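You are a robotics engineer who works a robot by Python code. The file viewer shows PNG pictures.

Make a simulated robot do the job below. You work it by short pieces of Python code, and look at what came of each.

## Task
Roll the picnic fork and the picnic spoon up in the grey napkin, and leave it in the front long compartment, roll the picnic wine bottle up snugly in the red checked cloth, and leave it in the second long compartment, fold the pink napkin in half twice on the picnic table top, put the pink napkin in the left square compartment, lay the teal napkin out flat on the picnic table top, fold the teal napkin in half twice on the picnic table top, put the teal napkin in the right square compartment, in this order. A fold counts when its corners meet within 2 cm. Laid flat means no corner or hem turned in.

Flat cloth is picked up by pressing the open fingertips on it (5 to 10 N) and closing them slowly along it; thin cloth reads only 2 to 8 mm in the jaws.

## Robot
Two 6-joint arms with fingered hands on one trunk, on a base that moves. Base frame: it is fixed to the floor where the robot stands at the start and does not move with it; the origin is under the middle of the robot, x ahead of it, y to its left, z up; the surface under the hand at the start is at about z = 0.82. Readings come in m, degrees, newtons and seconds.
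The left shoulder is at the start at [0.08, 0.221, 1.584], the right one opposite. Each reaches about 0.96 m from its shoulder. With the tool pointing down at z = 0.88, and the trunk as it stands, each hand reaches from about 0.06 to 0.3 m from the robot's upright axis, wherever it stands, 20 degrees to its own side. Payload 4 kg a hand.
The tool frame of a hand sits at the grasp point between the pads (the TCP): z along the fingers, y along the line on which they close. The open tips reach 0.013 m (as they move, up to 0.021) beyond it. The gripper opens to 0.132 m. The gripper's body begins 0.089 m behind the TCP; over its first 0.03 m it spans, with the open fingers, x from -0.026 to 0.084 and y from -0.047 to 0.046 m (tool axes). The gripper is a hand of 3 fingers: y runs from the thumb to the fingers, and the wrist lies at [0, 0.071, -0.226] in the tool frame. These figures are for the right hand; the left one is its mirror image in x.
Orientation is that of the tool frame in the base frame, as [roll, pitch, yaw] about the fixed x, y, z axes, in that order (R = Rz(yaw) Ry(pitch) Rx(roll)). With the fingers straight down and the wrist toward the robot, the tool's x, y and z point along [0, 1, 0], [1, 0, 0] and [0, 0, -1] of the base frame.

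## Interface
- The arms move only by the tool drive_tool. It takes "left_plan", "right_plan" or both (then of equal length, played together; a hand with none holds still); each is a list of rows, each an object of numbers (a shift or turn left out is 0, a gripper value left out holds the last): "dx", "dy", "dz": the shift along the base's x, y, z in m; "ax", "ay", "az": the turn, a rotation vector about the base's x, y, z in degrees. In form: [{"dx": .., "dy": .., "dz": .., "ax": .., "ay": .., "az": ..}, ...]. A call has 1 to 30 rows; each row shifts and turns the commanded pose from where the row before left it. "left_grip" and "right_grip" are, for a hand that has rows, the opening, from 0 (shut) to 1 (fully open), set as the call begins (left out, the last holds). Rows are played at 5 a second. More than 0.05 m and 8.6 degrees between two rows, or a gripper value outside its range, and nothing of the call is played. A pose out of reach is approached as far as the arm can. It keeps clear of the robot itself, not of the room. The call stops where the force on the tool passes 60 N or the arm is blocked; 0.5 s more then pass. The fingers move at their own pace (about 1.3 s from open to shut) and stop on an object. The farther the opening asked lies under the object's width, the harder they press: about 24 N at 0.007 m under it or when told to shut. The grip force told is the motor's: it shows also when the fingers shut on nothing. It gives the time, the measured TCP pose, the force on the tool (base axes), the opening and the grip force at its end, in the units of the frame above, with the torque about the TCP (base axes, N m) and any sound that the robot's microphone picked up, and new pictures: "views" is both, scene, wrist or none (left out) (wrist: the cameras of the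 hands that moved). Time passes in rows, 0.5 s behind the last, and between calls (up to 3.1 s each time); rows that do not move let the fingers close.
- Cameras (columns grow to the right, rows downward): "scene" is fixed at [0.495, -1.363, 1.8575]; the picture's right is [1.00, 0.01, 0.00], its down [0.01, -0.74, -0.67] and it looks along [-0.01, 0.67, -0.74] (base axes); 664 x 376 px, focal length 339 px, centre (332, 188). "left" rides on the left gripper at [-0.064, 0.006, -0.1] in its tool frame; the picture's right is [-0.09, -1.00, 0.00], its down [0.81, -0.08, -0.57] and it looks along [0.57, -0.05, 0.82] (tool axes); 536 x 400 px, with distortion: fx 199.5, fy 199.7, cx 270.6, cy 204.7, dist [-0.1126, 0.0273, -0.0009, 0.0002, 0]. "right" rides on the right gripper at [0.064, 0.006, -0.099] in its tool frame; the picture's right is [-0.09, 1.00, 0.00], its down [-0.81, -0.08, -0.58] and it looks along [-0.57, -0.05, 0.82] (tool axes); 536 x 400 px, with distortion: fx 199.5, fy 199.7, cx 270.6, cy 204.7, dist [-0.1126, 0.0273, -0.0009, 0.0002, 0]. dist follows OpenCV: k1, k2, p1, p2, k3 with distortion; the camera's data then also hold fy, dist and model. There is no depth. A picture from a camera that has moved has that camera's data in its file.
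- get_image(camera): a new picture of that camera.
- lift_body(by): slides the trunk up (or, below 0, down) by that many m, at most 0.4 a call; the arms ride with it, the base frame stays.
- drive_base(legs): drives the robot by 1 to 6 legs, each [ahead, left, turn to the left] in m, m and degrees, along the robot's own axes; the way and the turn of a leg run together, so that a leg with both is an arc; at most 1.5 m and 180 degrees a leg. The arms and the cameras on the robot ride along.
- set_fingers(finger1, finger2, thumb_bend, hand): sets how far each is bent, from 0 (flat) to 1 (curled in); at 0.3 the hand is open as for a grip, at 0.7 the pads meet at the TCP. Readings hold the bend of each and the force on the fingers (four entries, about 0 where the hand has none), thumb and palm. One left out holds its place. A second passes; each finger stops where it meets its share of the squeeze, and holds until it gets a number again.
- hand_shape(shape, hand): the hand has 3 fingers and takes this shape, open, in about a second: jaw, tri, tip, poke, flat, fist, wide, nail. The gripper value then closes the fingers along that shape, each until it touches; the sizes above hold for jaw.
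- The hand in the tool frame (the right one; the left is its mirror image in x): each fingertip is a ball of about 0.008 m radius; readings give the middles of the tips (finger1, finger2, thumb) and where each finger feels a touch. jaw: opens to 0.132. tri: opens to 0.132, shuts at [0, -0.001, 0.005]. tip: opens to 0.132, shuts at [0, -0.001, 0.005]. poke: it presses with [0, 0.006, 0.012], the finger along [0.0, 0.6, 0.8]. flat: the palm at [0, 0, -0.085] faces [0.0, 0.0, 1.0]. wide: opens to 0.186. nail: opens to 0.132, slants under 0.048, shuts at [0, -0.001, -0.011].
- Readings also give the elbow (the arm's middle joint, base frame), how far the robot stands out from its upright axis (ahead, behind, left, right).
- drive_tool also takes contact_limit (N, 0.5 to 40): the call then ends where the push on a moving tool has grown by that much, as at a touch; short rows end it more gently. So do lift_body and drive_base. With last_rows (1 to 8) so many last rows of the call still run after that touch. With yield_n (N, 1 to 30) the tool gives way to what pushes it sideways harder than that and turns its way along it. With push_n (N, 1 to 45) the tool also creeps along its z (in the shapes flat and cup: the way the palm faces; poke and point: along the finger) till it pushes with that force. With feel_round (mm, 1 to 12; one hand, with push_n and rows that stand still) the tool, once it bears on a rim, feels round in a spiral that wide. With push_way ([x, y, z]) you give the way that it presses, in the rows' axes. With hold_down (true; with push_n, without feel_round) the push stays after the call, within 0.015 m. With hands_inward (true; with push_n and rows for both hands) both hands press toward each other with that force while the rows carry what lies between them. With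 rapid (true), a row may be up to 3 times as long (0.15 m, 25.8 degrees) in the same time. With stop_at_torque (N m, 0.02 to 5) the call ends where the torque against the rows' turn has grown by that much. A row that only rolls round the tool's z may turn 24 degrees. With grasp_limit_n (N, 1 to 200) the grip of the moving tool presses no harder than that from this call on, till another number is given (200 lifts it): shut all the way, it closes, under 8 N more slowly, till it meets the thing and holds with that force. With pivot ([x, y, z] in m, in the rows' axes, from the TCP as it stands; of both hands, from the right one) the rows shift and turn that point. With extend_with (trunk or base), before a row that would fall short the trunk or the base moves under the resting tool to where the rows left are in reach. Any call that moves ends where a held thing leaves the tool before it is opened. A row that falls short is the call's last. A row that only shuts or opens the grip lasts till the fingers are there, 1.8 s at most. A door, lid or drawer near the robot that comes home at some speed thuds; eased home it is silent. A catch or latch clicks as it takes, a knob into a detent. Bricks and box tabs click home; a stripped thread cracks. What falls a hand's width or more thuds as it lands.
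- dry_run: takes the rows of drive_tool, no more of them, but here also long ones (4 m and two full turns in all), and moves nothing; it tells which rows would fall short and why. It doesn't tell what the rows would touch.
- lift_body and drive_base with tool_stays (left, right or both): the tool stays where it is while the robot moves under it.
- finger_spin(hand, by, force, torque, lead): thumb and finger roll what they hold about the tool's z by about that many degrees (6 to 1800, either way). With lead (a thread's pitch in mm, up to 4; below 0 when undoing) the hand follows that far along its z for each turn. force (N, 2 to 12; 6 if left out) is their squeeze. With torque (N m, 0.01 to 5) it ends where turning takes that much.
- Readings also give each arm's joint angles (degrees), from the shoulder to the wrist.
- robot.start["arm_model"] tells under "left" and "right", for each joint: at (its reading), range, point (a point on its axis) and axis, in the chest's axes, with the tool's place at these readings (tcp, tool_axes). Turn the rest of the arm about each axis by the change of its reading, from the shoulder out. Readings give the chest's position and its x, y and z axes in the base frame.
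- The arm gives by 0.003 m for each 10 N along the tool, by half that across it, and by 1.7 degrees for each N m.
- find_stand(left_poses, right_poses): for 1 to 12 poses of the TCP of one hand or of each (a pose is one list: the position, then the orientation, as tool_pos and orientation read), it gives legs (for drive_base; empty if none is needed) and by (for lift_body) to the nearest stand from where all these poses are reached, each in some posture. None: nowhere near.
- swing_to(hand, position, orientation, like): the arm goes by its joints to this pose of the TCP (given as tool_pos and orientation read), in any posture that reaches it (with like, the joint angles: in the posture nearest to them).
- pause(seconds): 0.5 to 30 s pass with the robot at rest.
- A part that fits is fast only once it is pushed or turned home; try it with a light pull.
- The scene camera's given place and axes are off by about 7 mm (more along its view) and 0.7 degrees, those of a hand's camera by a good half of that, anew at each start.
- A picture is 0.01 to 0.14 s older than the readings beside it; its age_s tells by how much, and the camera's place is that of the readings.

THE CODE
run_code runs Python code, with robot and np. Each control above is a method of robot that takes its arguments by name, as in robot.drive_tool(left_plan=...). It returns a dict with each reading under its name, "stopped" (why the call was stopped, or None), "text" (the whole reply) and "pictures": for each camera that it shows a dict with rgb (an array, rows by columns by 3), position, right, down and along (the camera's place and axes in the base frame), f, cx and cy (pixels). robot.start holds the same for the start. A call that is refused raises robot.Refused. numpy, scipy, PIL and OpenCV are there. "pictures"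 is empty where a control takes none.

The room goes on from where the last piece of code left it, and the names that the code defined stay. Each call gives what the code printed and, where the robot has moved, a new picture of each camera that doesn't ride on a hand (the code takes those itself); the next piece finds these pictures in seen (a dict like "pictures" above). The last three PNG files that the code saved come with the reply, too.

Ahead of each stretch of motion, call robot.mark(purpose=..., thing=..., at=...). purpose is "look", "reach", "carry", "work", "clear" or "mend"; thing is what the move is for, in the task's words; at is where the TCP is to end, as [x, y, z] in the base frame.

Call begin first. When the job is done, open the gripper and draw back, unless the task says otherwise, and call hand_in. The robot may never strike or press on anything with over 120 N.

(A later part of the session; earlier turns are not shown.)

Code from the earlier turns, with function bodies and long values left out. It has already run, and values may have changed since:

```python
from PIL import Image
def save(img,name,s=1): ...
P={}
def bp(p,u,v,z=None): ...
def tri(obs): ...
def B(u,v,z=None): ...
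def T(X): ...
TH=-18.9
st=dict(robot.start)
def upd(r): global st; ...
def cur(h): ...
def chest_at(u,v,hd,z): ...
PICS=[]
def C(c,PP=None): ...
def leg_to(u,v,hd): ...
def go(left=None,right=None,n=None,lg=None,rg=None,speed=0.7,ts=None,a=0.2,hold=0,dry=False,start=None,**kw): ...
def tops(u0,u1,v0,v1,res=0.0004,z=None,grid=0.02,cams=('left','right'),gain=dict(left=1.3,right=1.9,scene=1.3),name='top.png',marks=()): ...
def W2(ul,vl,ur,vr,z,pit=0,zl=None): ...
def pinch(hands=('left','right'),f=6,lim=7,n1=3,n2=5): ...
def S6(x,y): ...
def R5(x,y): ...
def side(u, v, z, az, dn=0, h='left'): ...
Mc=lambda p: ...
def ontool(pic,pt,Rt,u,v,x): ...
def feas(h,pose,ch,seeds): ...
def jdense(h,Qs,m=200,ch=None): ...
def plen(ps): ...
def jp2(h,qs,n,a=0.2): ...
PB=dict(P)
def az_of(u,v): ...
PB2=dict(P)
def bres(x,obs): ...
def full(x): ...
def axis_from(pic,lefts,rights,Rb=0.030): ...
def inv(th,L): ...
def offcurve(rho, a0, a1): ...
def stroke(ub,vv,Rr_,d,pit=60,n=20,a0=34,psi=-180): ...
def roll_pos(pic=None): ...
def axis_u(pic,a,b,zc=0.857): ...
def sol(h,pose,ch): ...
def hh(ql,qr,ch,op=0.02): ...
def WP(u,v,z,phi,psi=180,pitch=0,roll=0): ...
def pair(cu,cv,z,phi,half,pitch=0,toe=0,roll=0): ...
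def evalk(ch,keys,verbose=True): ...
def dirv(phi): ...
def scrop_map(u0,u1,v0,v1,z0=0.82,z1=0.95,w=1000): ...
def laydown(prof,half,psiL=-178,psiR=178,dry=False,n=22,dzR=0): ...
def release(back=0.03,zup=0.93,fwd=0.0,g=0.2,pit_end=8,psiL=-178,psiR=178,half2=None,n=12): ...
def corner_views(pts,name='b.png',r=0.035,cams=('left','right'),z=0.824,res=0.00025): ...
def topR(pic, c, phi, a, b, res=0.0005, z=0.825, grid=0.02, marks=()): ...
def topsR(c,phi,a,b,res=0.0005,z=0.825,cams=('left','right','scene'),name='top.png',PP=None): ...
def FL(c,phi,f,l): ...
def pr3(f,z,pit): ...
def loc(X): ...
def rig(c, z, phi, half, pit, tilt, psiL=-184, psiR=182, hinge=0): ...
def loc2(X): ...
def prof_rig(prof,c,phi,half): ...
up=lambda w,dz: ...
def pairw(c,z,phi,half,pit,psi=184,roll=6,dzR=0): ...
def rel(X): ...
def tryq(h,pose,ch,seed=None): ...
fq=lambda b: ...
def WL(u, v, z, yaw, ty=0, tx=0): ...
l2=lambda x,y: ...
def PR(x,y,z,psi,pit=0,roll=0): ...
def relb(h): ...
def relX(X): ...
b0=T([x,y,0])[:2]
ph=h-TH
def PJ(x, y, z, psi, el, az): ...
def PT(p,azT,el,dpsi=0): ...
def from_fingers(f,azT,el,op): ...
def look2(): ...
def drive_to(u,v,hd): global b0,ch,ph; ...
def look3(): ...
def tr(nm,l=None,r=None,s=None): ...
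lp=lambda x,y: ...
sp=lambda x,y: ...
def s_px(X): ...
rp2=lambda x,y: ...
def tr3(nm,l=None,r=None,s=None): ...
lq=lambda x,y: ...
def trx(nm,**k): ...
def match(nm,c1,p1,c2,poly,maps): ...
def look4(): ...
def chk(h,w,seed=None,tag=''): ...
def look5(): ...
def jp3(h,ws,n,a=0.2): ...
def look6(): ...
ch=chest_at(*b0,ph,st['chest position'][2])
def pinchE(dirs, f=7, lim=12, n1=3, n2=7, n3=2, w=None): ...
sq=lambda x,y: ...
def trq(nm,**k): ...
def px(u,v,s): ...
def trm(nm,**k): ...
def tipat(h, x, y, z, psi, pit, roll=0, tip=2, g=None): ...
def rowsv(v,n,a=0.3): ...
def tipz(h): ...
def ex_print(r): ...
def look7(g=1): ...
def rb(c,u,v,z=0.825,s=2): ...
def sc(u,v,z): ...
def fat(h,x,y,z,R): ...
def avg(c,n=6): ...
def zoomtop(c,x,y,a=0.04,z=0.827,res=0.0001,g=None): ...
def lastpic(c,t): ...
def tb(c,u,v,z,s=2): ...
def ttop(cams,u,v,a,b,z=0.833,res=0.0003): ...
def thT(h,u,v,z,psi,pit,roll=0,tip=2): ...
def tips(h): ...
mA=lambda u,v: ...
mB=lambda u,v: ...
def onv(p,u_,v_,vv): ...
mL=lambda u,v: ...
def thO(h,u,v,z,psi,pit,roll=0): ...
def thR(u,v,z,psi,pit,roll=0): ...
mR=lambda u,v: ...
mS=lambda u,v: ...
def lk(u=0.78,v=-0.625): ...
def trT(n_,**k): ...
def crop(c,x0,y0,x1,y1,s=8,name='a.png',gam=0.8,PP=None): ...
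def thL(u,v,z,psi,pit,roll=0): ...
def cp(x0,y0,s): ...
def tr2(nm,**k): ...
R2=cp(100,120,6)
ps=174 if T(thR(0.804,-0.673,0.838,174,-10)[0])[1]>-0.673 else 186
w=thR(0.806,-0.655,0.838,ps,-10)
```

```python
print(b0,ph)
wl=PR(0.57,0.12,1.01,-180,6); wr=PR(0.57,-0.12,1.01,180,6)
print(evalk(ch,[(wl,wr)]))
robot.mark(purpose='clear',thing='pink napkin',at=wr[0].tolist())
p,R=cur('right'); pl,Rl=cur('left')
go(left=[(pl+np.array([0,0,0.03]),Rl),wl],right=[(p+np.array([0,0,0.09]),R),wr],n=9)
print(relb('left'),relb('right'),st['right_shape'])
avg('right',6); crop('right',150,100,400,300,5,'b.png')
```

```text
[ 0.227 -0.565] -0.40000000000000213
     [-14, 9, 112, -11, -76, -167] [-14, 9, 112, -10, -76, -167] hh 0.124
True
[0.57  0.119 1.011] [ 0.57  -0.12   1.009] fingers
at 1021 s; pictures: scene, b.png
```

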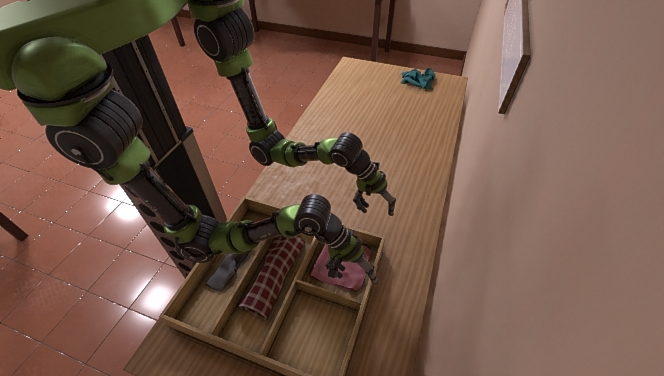

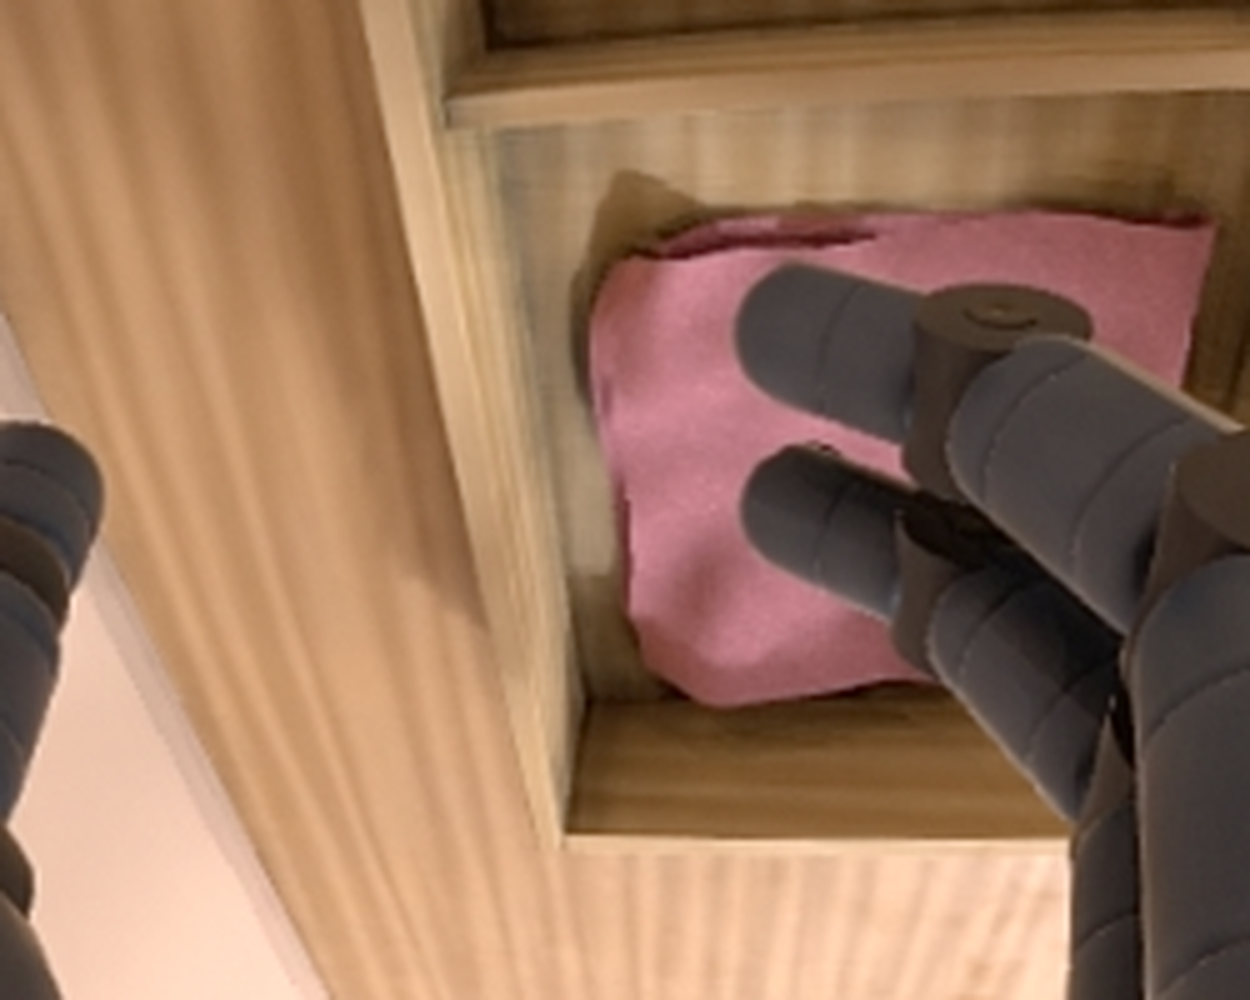

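```python
def legs_via(pts):
    x=np.array(b0,float); h=ph; out=[]
    for (u,v,hd) in pts:
        d=np.array([u,v])-x; a=np.radians(h); dl=np.array([np.cos(a)*d[0]+np.sin(a)*d[1],-np.sin(a)*d[0]+np.cos(a)*d[1]])
        th=np.radians(hd-h)
        Vm=np.eye(2) if abs(th)<1e-4 else np.array([[np.sin(th)/th,-(1-np.cos(th))/th],[(1-np.cos(th))/th,np.sin(th)/th]])
        al=np.linalg.solve(Vm,dl); out.append([float(al[0]),float(al[1]),float(hd-h)]); x=np.array([u,v]); h=hd
    return out
print(leg_to(0.19,-0.3,20), legs_via([(0.19,-0.3,20)]))
def rebase():
    global b0,ph,ch
    k=[k for k in st if k.startswith('robot x')][0]; x,y,hd=st[k]
    b0=T(np.array([x,y,0]))[:2]; ph=hd-TH
    print('base',np.round(b0,3),round(ph,1))
import dis
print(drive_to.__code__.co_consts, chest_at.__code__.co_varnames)
```

```text
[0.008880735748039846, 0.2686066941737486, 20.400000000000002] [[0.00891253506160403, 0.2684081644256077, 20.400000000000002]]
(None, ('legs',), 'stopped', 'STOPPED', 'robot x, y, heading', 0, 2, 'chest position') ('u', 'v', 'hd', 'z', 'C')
at 1021 s; pictures: none, as the robot has not moved
```

```python
def drive_via(pts,**kw):
    global b0,ph,ch
    upd(robot.drive_base(legs=legs_via(pts),**kw))
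    if st['stopped']: print('STOPPED',st['stopped'])
    x,y,hd=st['robot x, y, heading']; b0=T(np.array([x,y,0]))[:2]; ph=hd-TH
    ch=chest_at(b0[0],b0[1],ph,st['chest position'][2]); print('base',np.round(b0,3),round(ph,1))
robot.mark(purpose='reach',thing='teal napkin',at=B(0.75,0.62,1.01).tolist())
drive_via([(0.175,0.02,0),(0.185,0.36,28)])
for c in ('left','right','scene'): avg(c,6)
def full(c,name,s=2,gam=0.75):
    im=P[c].get('f32',P[c]['rgb']).astype(float); im=np.clip(im/np.percentile(im,99.5),0,1)**gam*255; save(im.astype(np.uint8),name,s)
full('left','a.png'); full('right','b.png')
```

```text
base [0.191 0.357] 27.7
at 1027 s; pictures: scene, a.png, b.png
```

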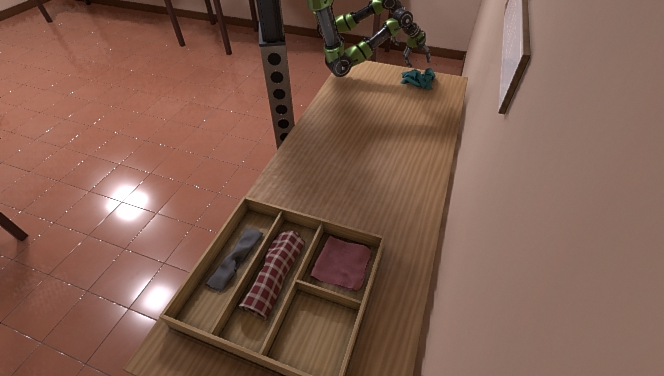

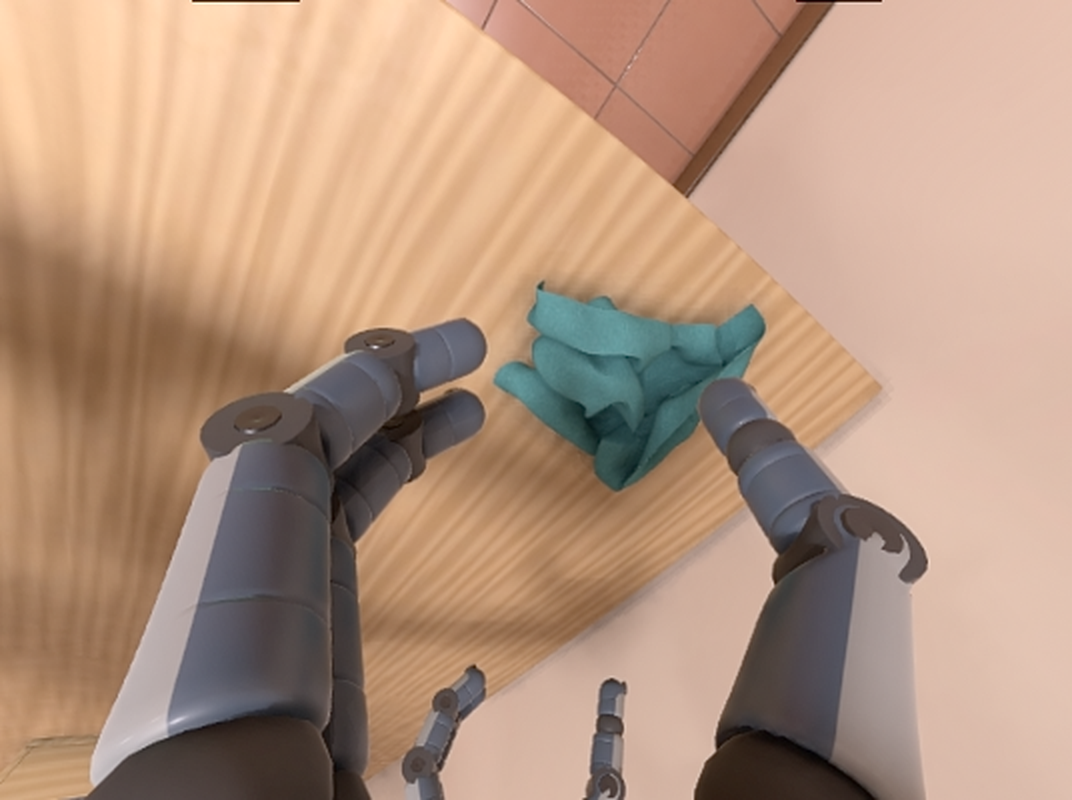

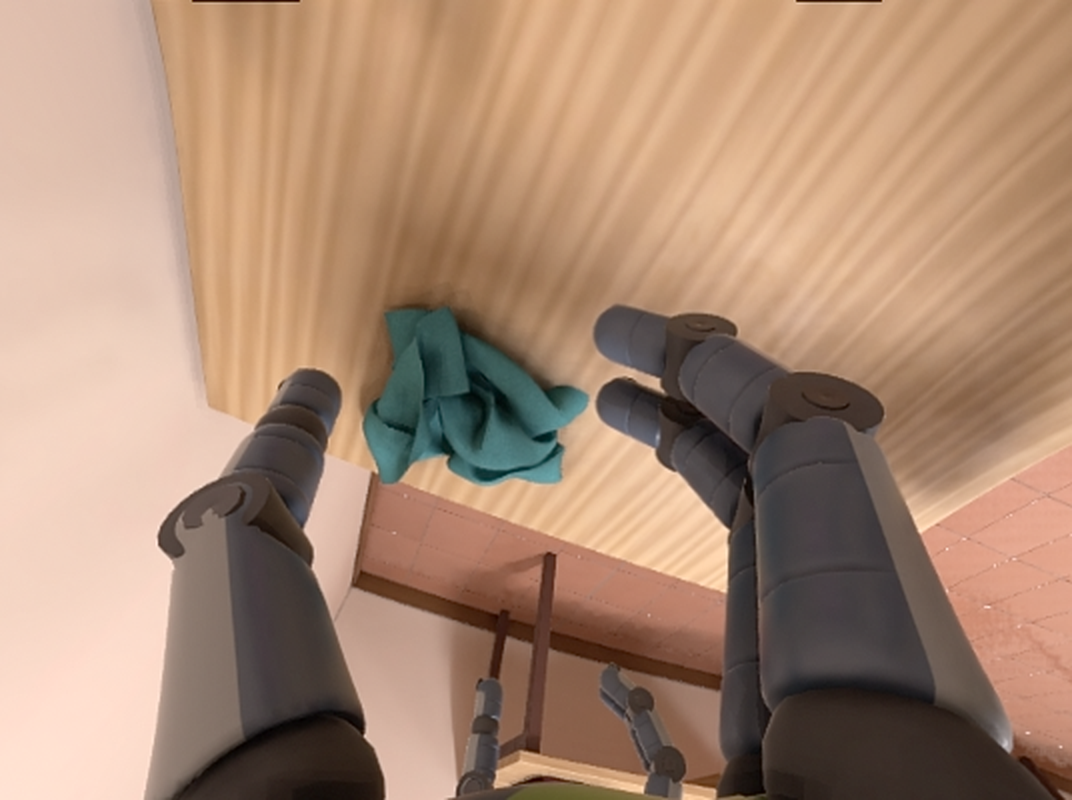

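```python
for c in ('left','right'): avg(c,24)
PT0={c:dict(P[c]) for c in ('left','right','scene')}
def tcrop(c,x0,y0,x1,y1,s,name,PP=None,gam=0.7,sh=1.0):
    import cv2
    p=(PP or P)[c]; im=p.get('f32',p['rgb']).astype(np.float32)[y0:y1,x0:x1]
    m=(im[...,1]>1.25*im[...,0])
    top=np.percentile(im[m][:,1],99.5) if m.sum()>20 else 255
    im=np.clip(im/top*0.92,0,1)**gam
    im=cv2.resize(im,None,fx=s,fy=s,interpolation=cv2.INTER_CUBIC)
    bl=cv2.GaussianBlur(im,(0,0),s*1.2); im=np.clip(im+sh*(im-bl),0,1)
    Image.fromarray((im*255).astype(np.uint8)).save(name)
tcrop('left',238,130,392,255,8,'a.png'); tcrop('right',172,140,302,252,9,'b.png')
```

```text
at 1027 s; pictures: a.png, b.png
```

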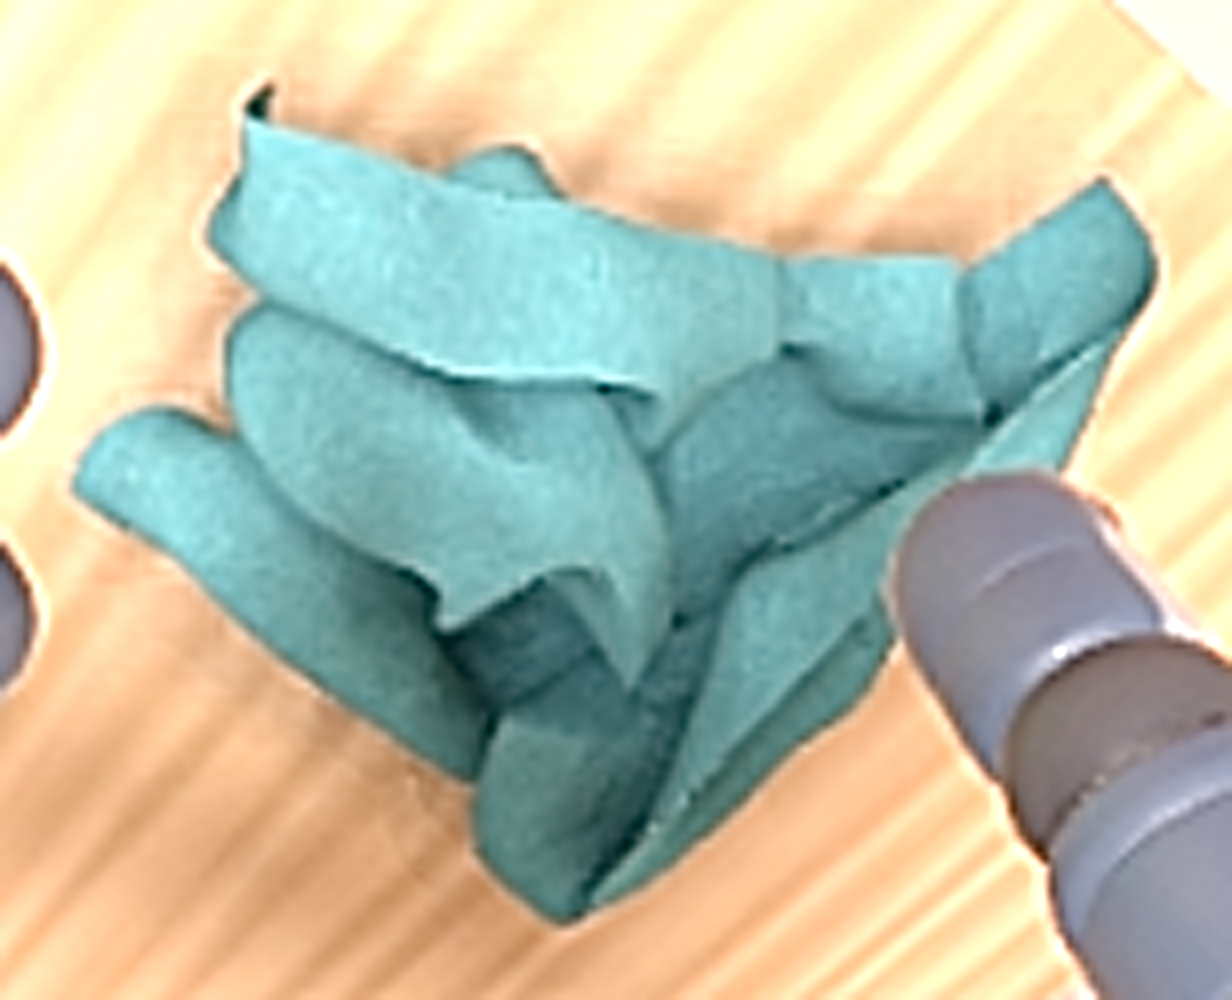

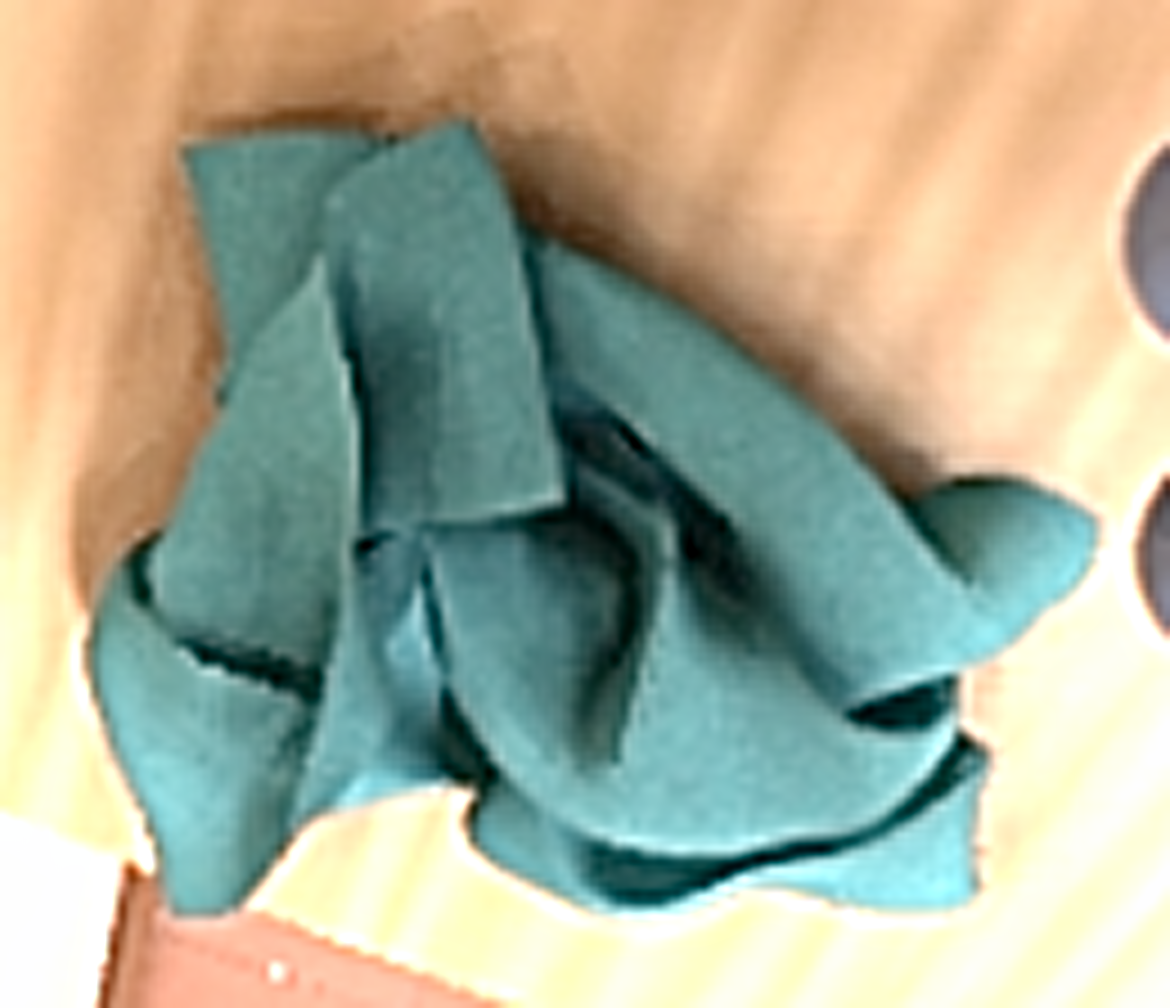

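```python
tcrop('left',335,140,500,240,8,'a.png',PP=PB,sh=0.5); tcrop('left',355,160,536,300,7,'b.png',PP=PB2,sh=0.5)
La=cp(238,130,8); Ra=cp(172,140,9)
for nm,l,r in [('rightfold',(565,922),(470,120)),('farleft',(1103,180),(175,912)),('nearleft',(250,122),(975,895)),('near',(75,490),(1098,525)),('peak',(445,628),(665,515))]:
    tr2(nm,left=La(*l),right=Ra(*r))
print([ (k,round(v['t'],0)) if 't' in v else k for k,v in PB.items()], len(PICS))
```

```text
rightfold [0.819 0.591 0.852] [0.011 0.011]
farleft [0.821 0.796 0.841] [0.01 0.01]
nearleft [0.666 0.715 0.836] [0.001 0.001]
near [0.68  0.627 0.822] [0.001 0.001]
peak [0.757 0.646 0.843] [0.001 0.001]
['scene', 'left', 'right'] 707
at 1027 s; pictures: a.png, b.png
```

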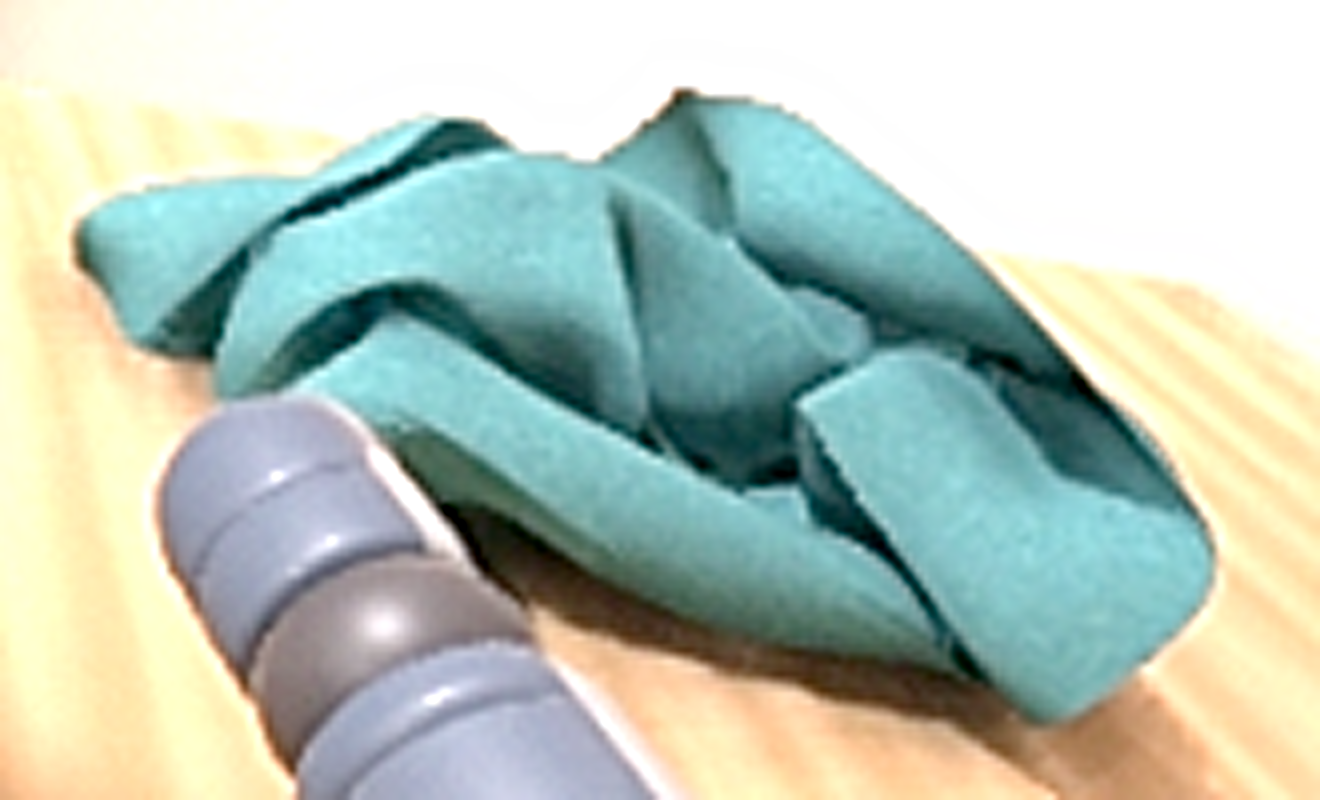

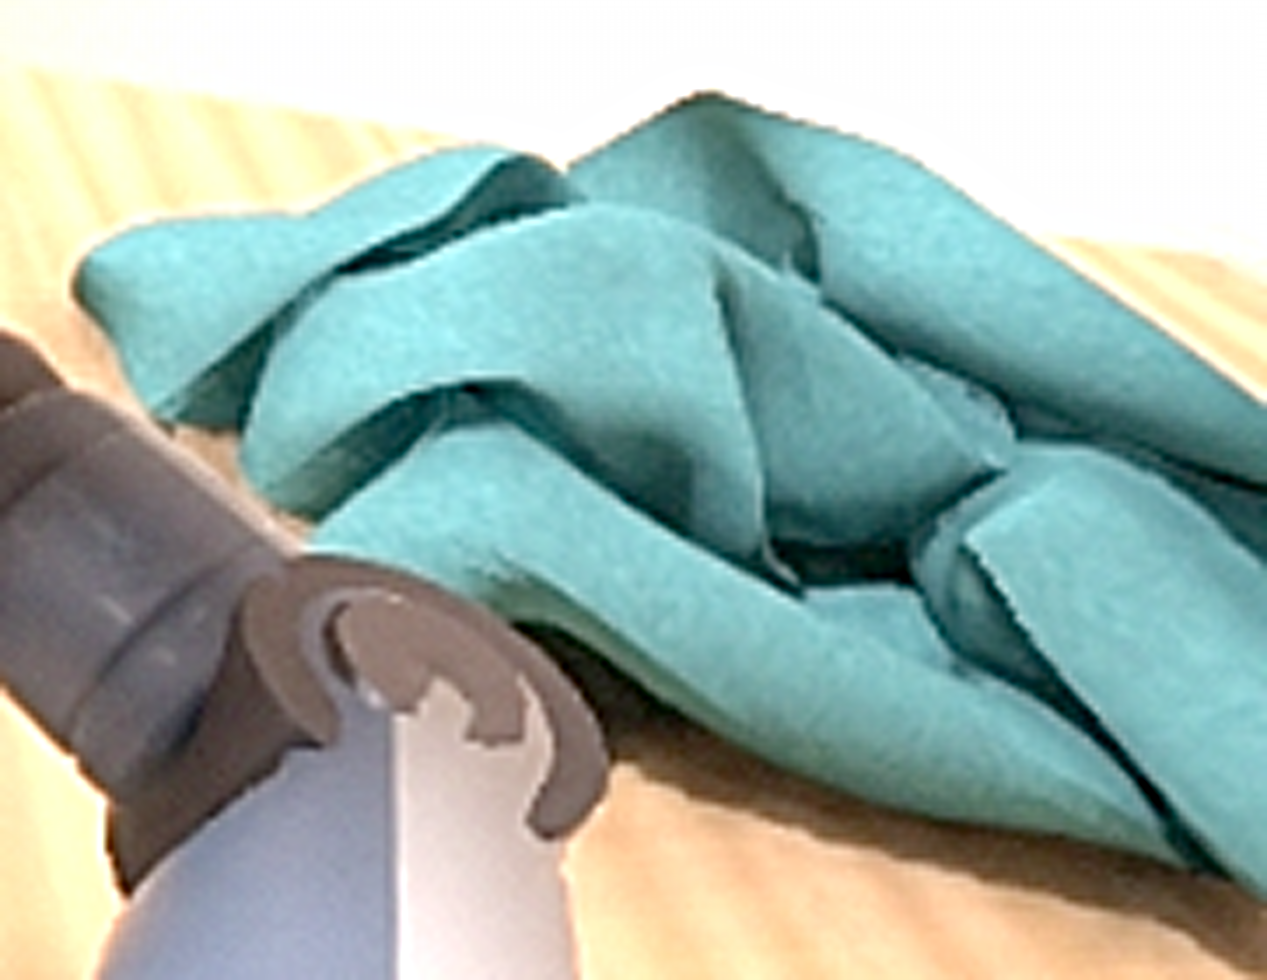

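```python
Sc_=cp(392,58,20)
# scene picture taken before the drive (same fixed camera)
def trg(nm,obs):
    r=tri(obs); X=T(r[0]); print(nm,np.round(X,3),'rel',relX(r[0]),np.round(r[1],4)); return X
cS,cR,cL=C('scene'),C('right'),C('left'); cB=C('left',PB); cB2=C('left',PB2)
PBa=cp(335,140,8); PBb=cp(355,160,7)
trg('C1',[(cS,*Sc_(805,622)),(cR,*Ra(183,148))])
trg('rfold',[(cS,*Sc_(628,598)),(cR,*Ra(468,120)),(cB,*PBa(1040,722))])
trg('C2',[(cS,*Sc_(535,408)),(cR,*Ra(565,500)),(cB,*PBa(798,400)),(cB2,*PBb(965,535))])
trg('ridge',[(cL,*La(590,905)),(cR,*Ra(320,260))])
trg('near',[(cS,*Sc_(178,490)),(cR,*Ra(1098,525)),(cL,*La(75,490))])
trg('nearleft',[(cL,*La(250,122)),(cR,*Ra(975,895)),(cB,*PBa(78,235))])
for z in (0.825,0.835,0.845): print('C1 plane',z,np.round(T(bp(cR,*Ra(183,148),z)),3),'C3',np.round(T(bp(cL,*La(270,85),z)),3))
for x in (0.70,0.73):
    for psi,pit in ((180,0),(150,0),(180,15),(120,0),(90,0)):
        print(x,psi,pit,end=' '); chk('right',PR(x,-0.08,0.84,psi,pit))
```

```text
C1 [0.862 0.624 0.826] rel [ 0.718 -0.076  0.826] [0. 0.]
rfold [0.813 0.596 0.834] rel [ 0.662 -0.078  0.834] [0.006 0.002 0.004]
C2 [0.775 0.641 0.861] rel [ 0.65  -0.021  0.861] [0.004 0.001 0.003 0.002]
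ridge [0.823 0.61  0.864] rel [ 0.677 -0.07   0.864] [0.001 0.001]
near [0.682 0.628 0.826] rel [0.56  0.011 0.826] [0.004 0.003 0.004]
nearleft [0.665 0.715 0.833] rel [0.587 0.096 0.833] [0.001 0.003 0.002]
C1 plane 0.825 [0.862 0.624 0.825] C3 [0.667 0.719 0.825]
C1 plane 0.835 [0.858 0.618 0.835] C3 [0.664 0.721 0.835]
C1 plane 0.845 [0.855 0.612 0.845] C3 [0.661 0.723 0.845]
0.7 180 0  r [ -14.   32.   49.  -13.  -43. -159.] 0.0 12.9
0.7 150 0  r [ -17.   38.   40.  -36.  -54. -117.] 0.0 37.8
0.7 180 15  r [ -16.   22.   61.  -25.  -32. -149.] 0.0 22.9
0.7 120 0  r [-19.  52.  12. -45. -63. -80.] 0.0055 10.1
0.7 90 0  r [-19.  53.  12. -38. -79. -59.] 0.0308 10.1
0.73 180 0  r [ -14.   41.   33.  -15.  -36. -158.] 0.0 14.5
0.73 150 0  r [ -17.   52.   12.  -43.  -43. -106.] 0.0028 10.1
0.73 180 15  r [ -15.   28.   51.  -26.  -28. -148.] 0.0 24.4
0.73 120 0  r [-18.  53.  12. -45. -61. -81.] 0.0259 10.1
0.73 90 0  r [-18.  54.  12. -38. -77. -60.] 0.051 10.1
at 1027 s; pictures: none, as the robot has not moved
```

```python
def lift(by,**kw):
    global ch
    upd(robot.lift_body(by=by,**kw)); ch=chest_at(b0[0],b0[1],ph,st['chest position'][2])
    if st['stopped']: print('STOPPED',st['stopped'])
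ch2=chest_at(b0[0],b0[1],ph,1.38); ch0=ch; ch=ch2
for psi,pit in ((130,0),(120,0),(120,10),(120,-15)):
    print(psi,pit,end=' '); chk('right',PR(0.715,-0.075,0.835,psi,pit))
ch=ch0
w=PR(0.712,-0.085,0.905,128,0)
robot.mark(purpose='reach',thing='teal napkin',at=w[0].tolist())
lift(-0.07)
go(right=[w],rg=0.4,n=9)
print(relb('right'),tips('right'))
avg('right',10); avg('left',10); full('right','b.png')
tcrop('left',238,130,420,275,7,'a.png')
```

```text
130 0  r [ -19.   43.   40.  -39.  -72. -103.] 0.0 38.2
120 0  r [-19.  48.  32. -41. -75. -92.] 0.0 30.0
120 10  r [-20.  37.  50. -45. -75. -89.] 0.0 40.3
120 -15  r [-17.  59.  12. -36. -75. -96.] 0.0315 10.1
[ 0.712 -0.085  0.903] [array([0.824, 0.616, 0.898]), array([0.834, 0.637, 0.898]), array([0.892, 0.598, 0.9  ])]
at 1031 s; pictures: scene, b.png, a.png
```

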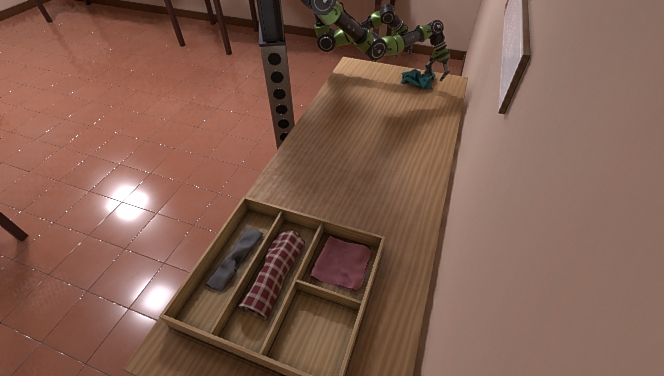

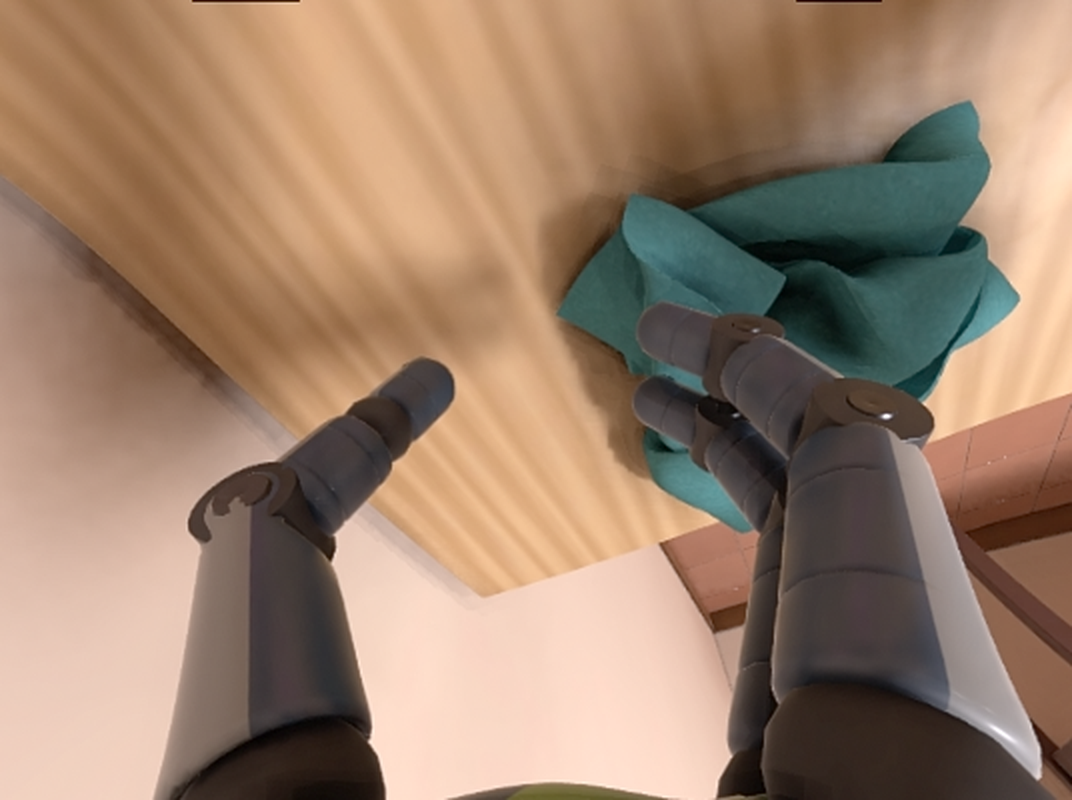

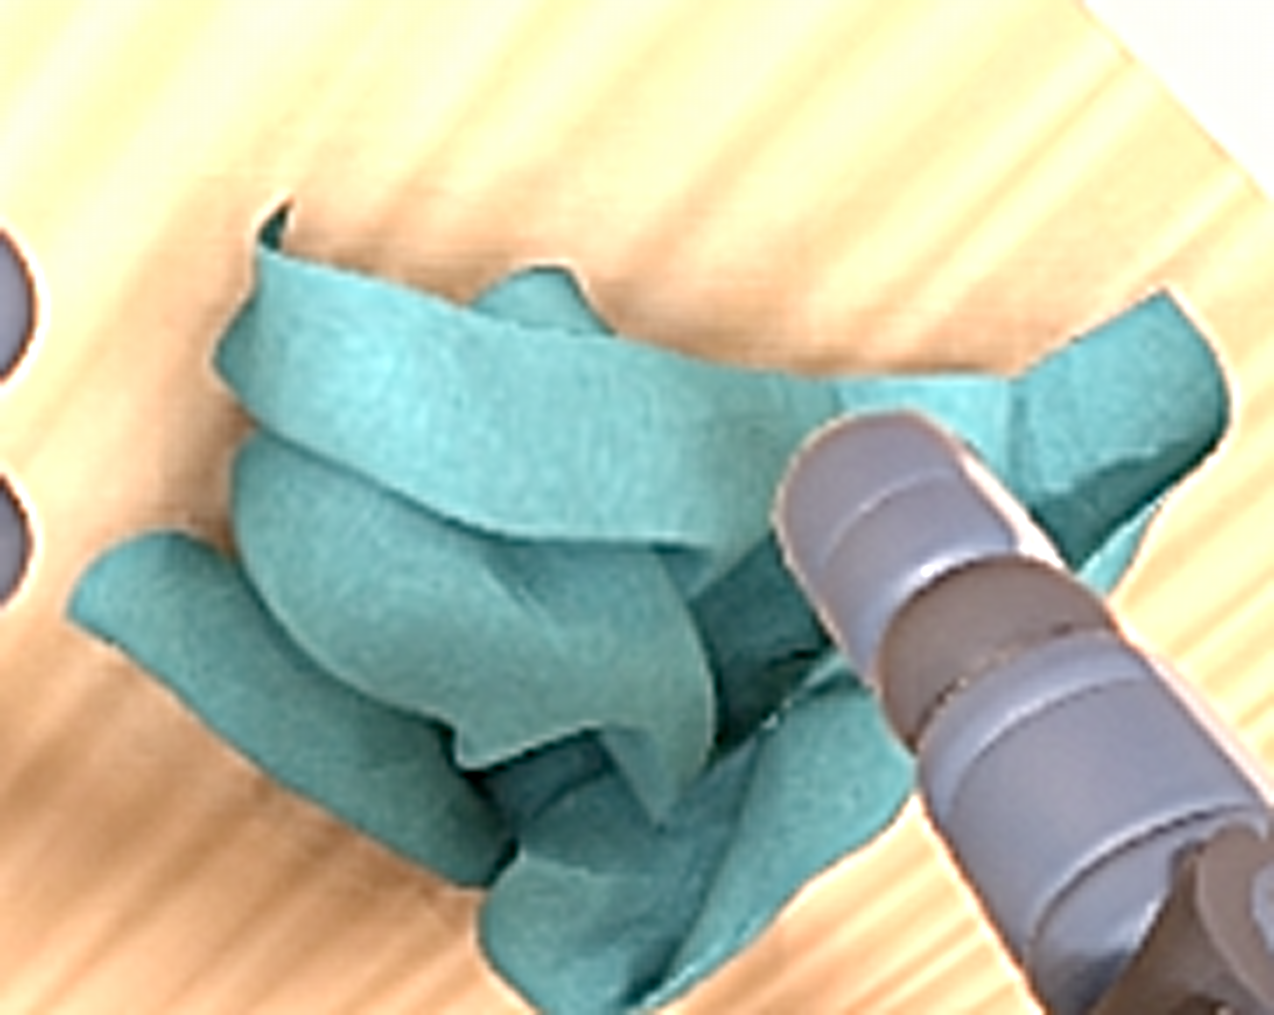

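```python
avg('right',16)
tcrop('right',265,85,415,200,8,'b.png',sh=0.6)
Rb=cp(265,85,8); cR0=C('right',PT0)
```

```text
at 1031 s; pictures: b.png
```

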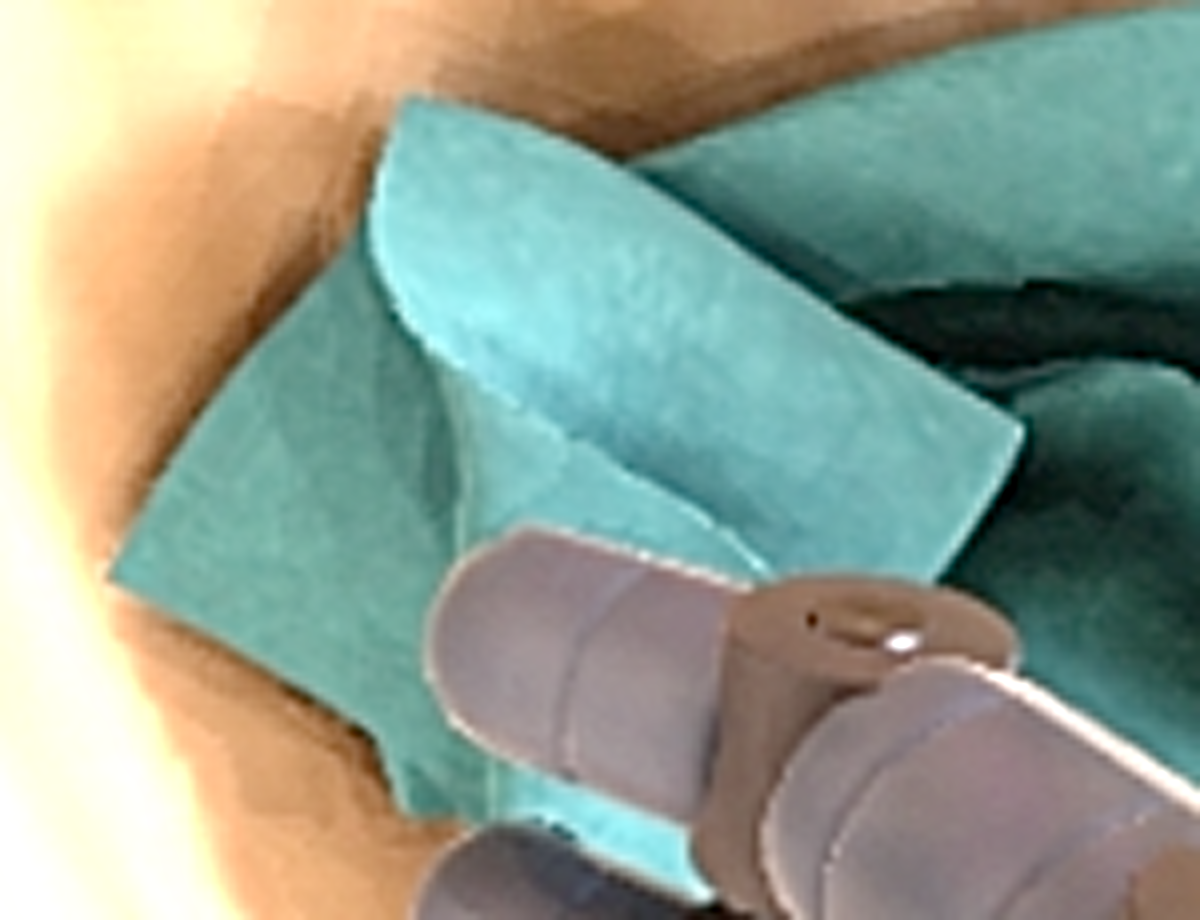

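```python
cR=C('right')
c1=trg('C1',[(cS,*Sc_(805,622)),(cR0,*Ra(183,148)),(cR,*Rb(108,578))])
trg('ridge',[(cL,*La(590,905)),(cR0,*Ra(320,260)),(cR,*Rb(430,345))])
trg('C2',[(cR0,*Ra(565,500)),(cB,*PBa(798,400)),(cR,*Rb(1025,430))])
def mt(nm,c1,p1,c2,poly):
    poly=np.array(poly,float); s=np.linspace(0,len(poly)-1,200); q=np.c_[np.interp(s,range(len(poly)),poly[:,0]),np.interp(s,range(len(poly)),poly[:,1])]
    best=min(((np.sum(tri([(c1,*p1),(c2,*x)])[1]),i) for i,x in enumerate(q)))
    r=tri([(c1,*p1),(c2,*q[best[1]])]); print(nm,np.round(T(r[0]),3),round(best[0],4),'s',round(s[best[1]],2)); return T(r[0])
e1=[Rb(108,578),Rb(180,445),Rb(260,340),Rb(360,230)]
for q in [(250,135),(310,130),(370,137)]: mt('e1',cR0,Ra(*q),cR,e1)
e2=[Rb(108,578),Rb(240,650),Rb(370,730),Rb(405,815)]
for q in [(205,240),(228,340),(220,400)]: mt('e2',cR0,Ra(*q),cR,e2)
for z in (0.826,0.835):
    print(z,[np.round(T(bp(cR,*Rb(*q),z))[:2],3) for q in [(260,340),(360,230),(370,730),(455,500)]])
```

```text
C1 [0.861 0.625 0.825] rel [ 0.718 -0.075  0.825] [0.001 0.001 0.002]
ridge [0.821 0.608 0.865] rel [ 0.675 -0.071  0.865] [0.002 0.003 0.004]
C2 [0.773 0.64  0.86 ] rel [ 0.647 -0.021  0.86 ] [0.002 0.001 0.002]
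e1 [0.859 0.631 0.8  ] 0.0 s 0.24
e1 [0.844 0.618 0.812] 0.0 s 1.07
e1 [0.83  0.609 0.824] 0.0 s 2.05
e2 [0.849 0.629 0.842] 0.0001 s 0.77
e2 [0.84  0.642 0.85 ] 0.0 s 1.82
e2 [0.839 0.654 0.85 ] 0.0 s 2.86
0.826 [array([0.831, 0.609]), array([0.817, 0.603]), array([0.84 , 0.658]), array([0.819, 0.635])]
0.835 [array([0.831, 0.606]), array([0.818, 0.601]), array([0.839, 0.653]), array([0.82 , 0.632])]
at 1031 s; pictures: none, as the robot has not moved
```

```python
d=dirv(167); c=np.array([0.861,0.625])
def at(s,z,psi=139.3,pit=0,l=0.0): 
    q=c+d*s+np.array([-d[1],d[0]])*l; return WP(q[0],q[1],z,ph,psi,pit)
w=at(0.0155,0.839,l=0.002)
robot.mark(purpose='reach',thing='teal napkin',at=w[0].tolist())
go(right=[at(-0.008,0.875,134,l=0.002),at(-0.003,0.848,l=0.002),w],rg=0.17,n=9)
print(tips('right'),st['right_force'])
avg('right',6); tcrop('right',180,110,380,260,6,'b.png',sh=0.6)
```

```text
[array([0.826, 0.619, 0.833]), array([0.83 , 0.642, 0.834]), array([0.866, 0.62 , 0.834])] [0.0, -0.3, 0.1]
at 1033 s; pictures: scene, b.png
```

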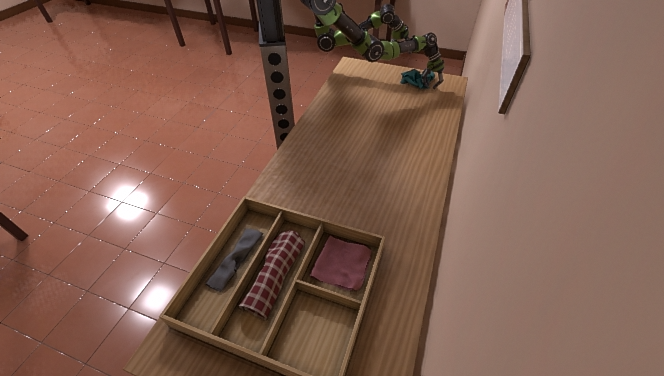

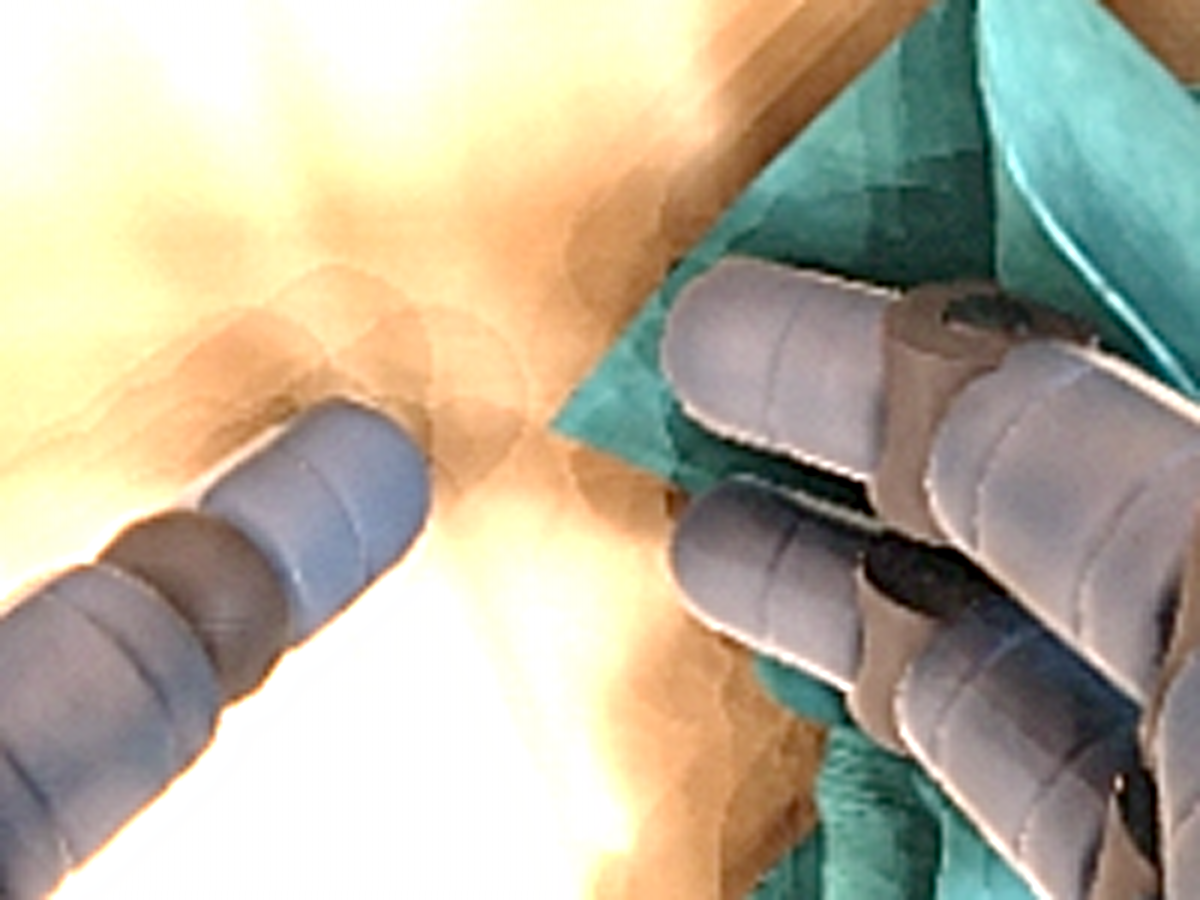

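```python
Rc=cp(180,110,6); cR=C('right')
tp=T(bp(cR,*Rc(550,428),0.826)); e1_=T(bp(cR,*Rc(930,10),0.828)); e2_=T(bp(cR,*Rc(670,480),0.826)); print(np.round(tp,3),np.round(e1_,3),np.round(e2_,3), np.degrees(np.arctan2(*(e1_-tp)[[1,0]])),np.degrees(np.arctan2(*(e2_-tp)[[1,0]])))
print(T(cur('right')[0]))
```

```text
[0.845 0.627 0.826] [0.8   0.596 0.828] [0.835 0.637 0.826] -146.33234295320415 135.23080506727266
[0.846 0.626 0.839]
at 1033 s; pictures: none, as the robot has not moved
```

```python
d=dirv(172); c=np.array([0.845,0.627])
w=at(0.016,0.838,142,l=0.003)
robot.mark(purpose='reach',thing='teal napkin',at=w[0].tolist())
go(right=[at(-0.002,0.868,140,l=0.001),at(0.012,0.872,141,l=0.003),at(0.016,0.858,142,l=0.003),w],n=9)
print(tips('right'),st['right_force'])
avg('right',6); tcrop('right',180,90,380,260,6,'b.png',sh=0.6)
```

```text
[array([0.808, 0.62 , 0.833]), array([0.811, 0.643, 0.833]), array([0.848, 0.624, 0.834])] [0.8, -0.4, 0.9]
at 1036 s; pictures: scene, b.png
```

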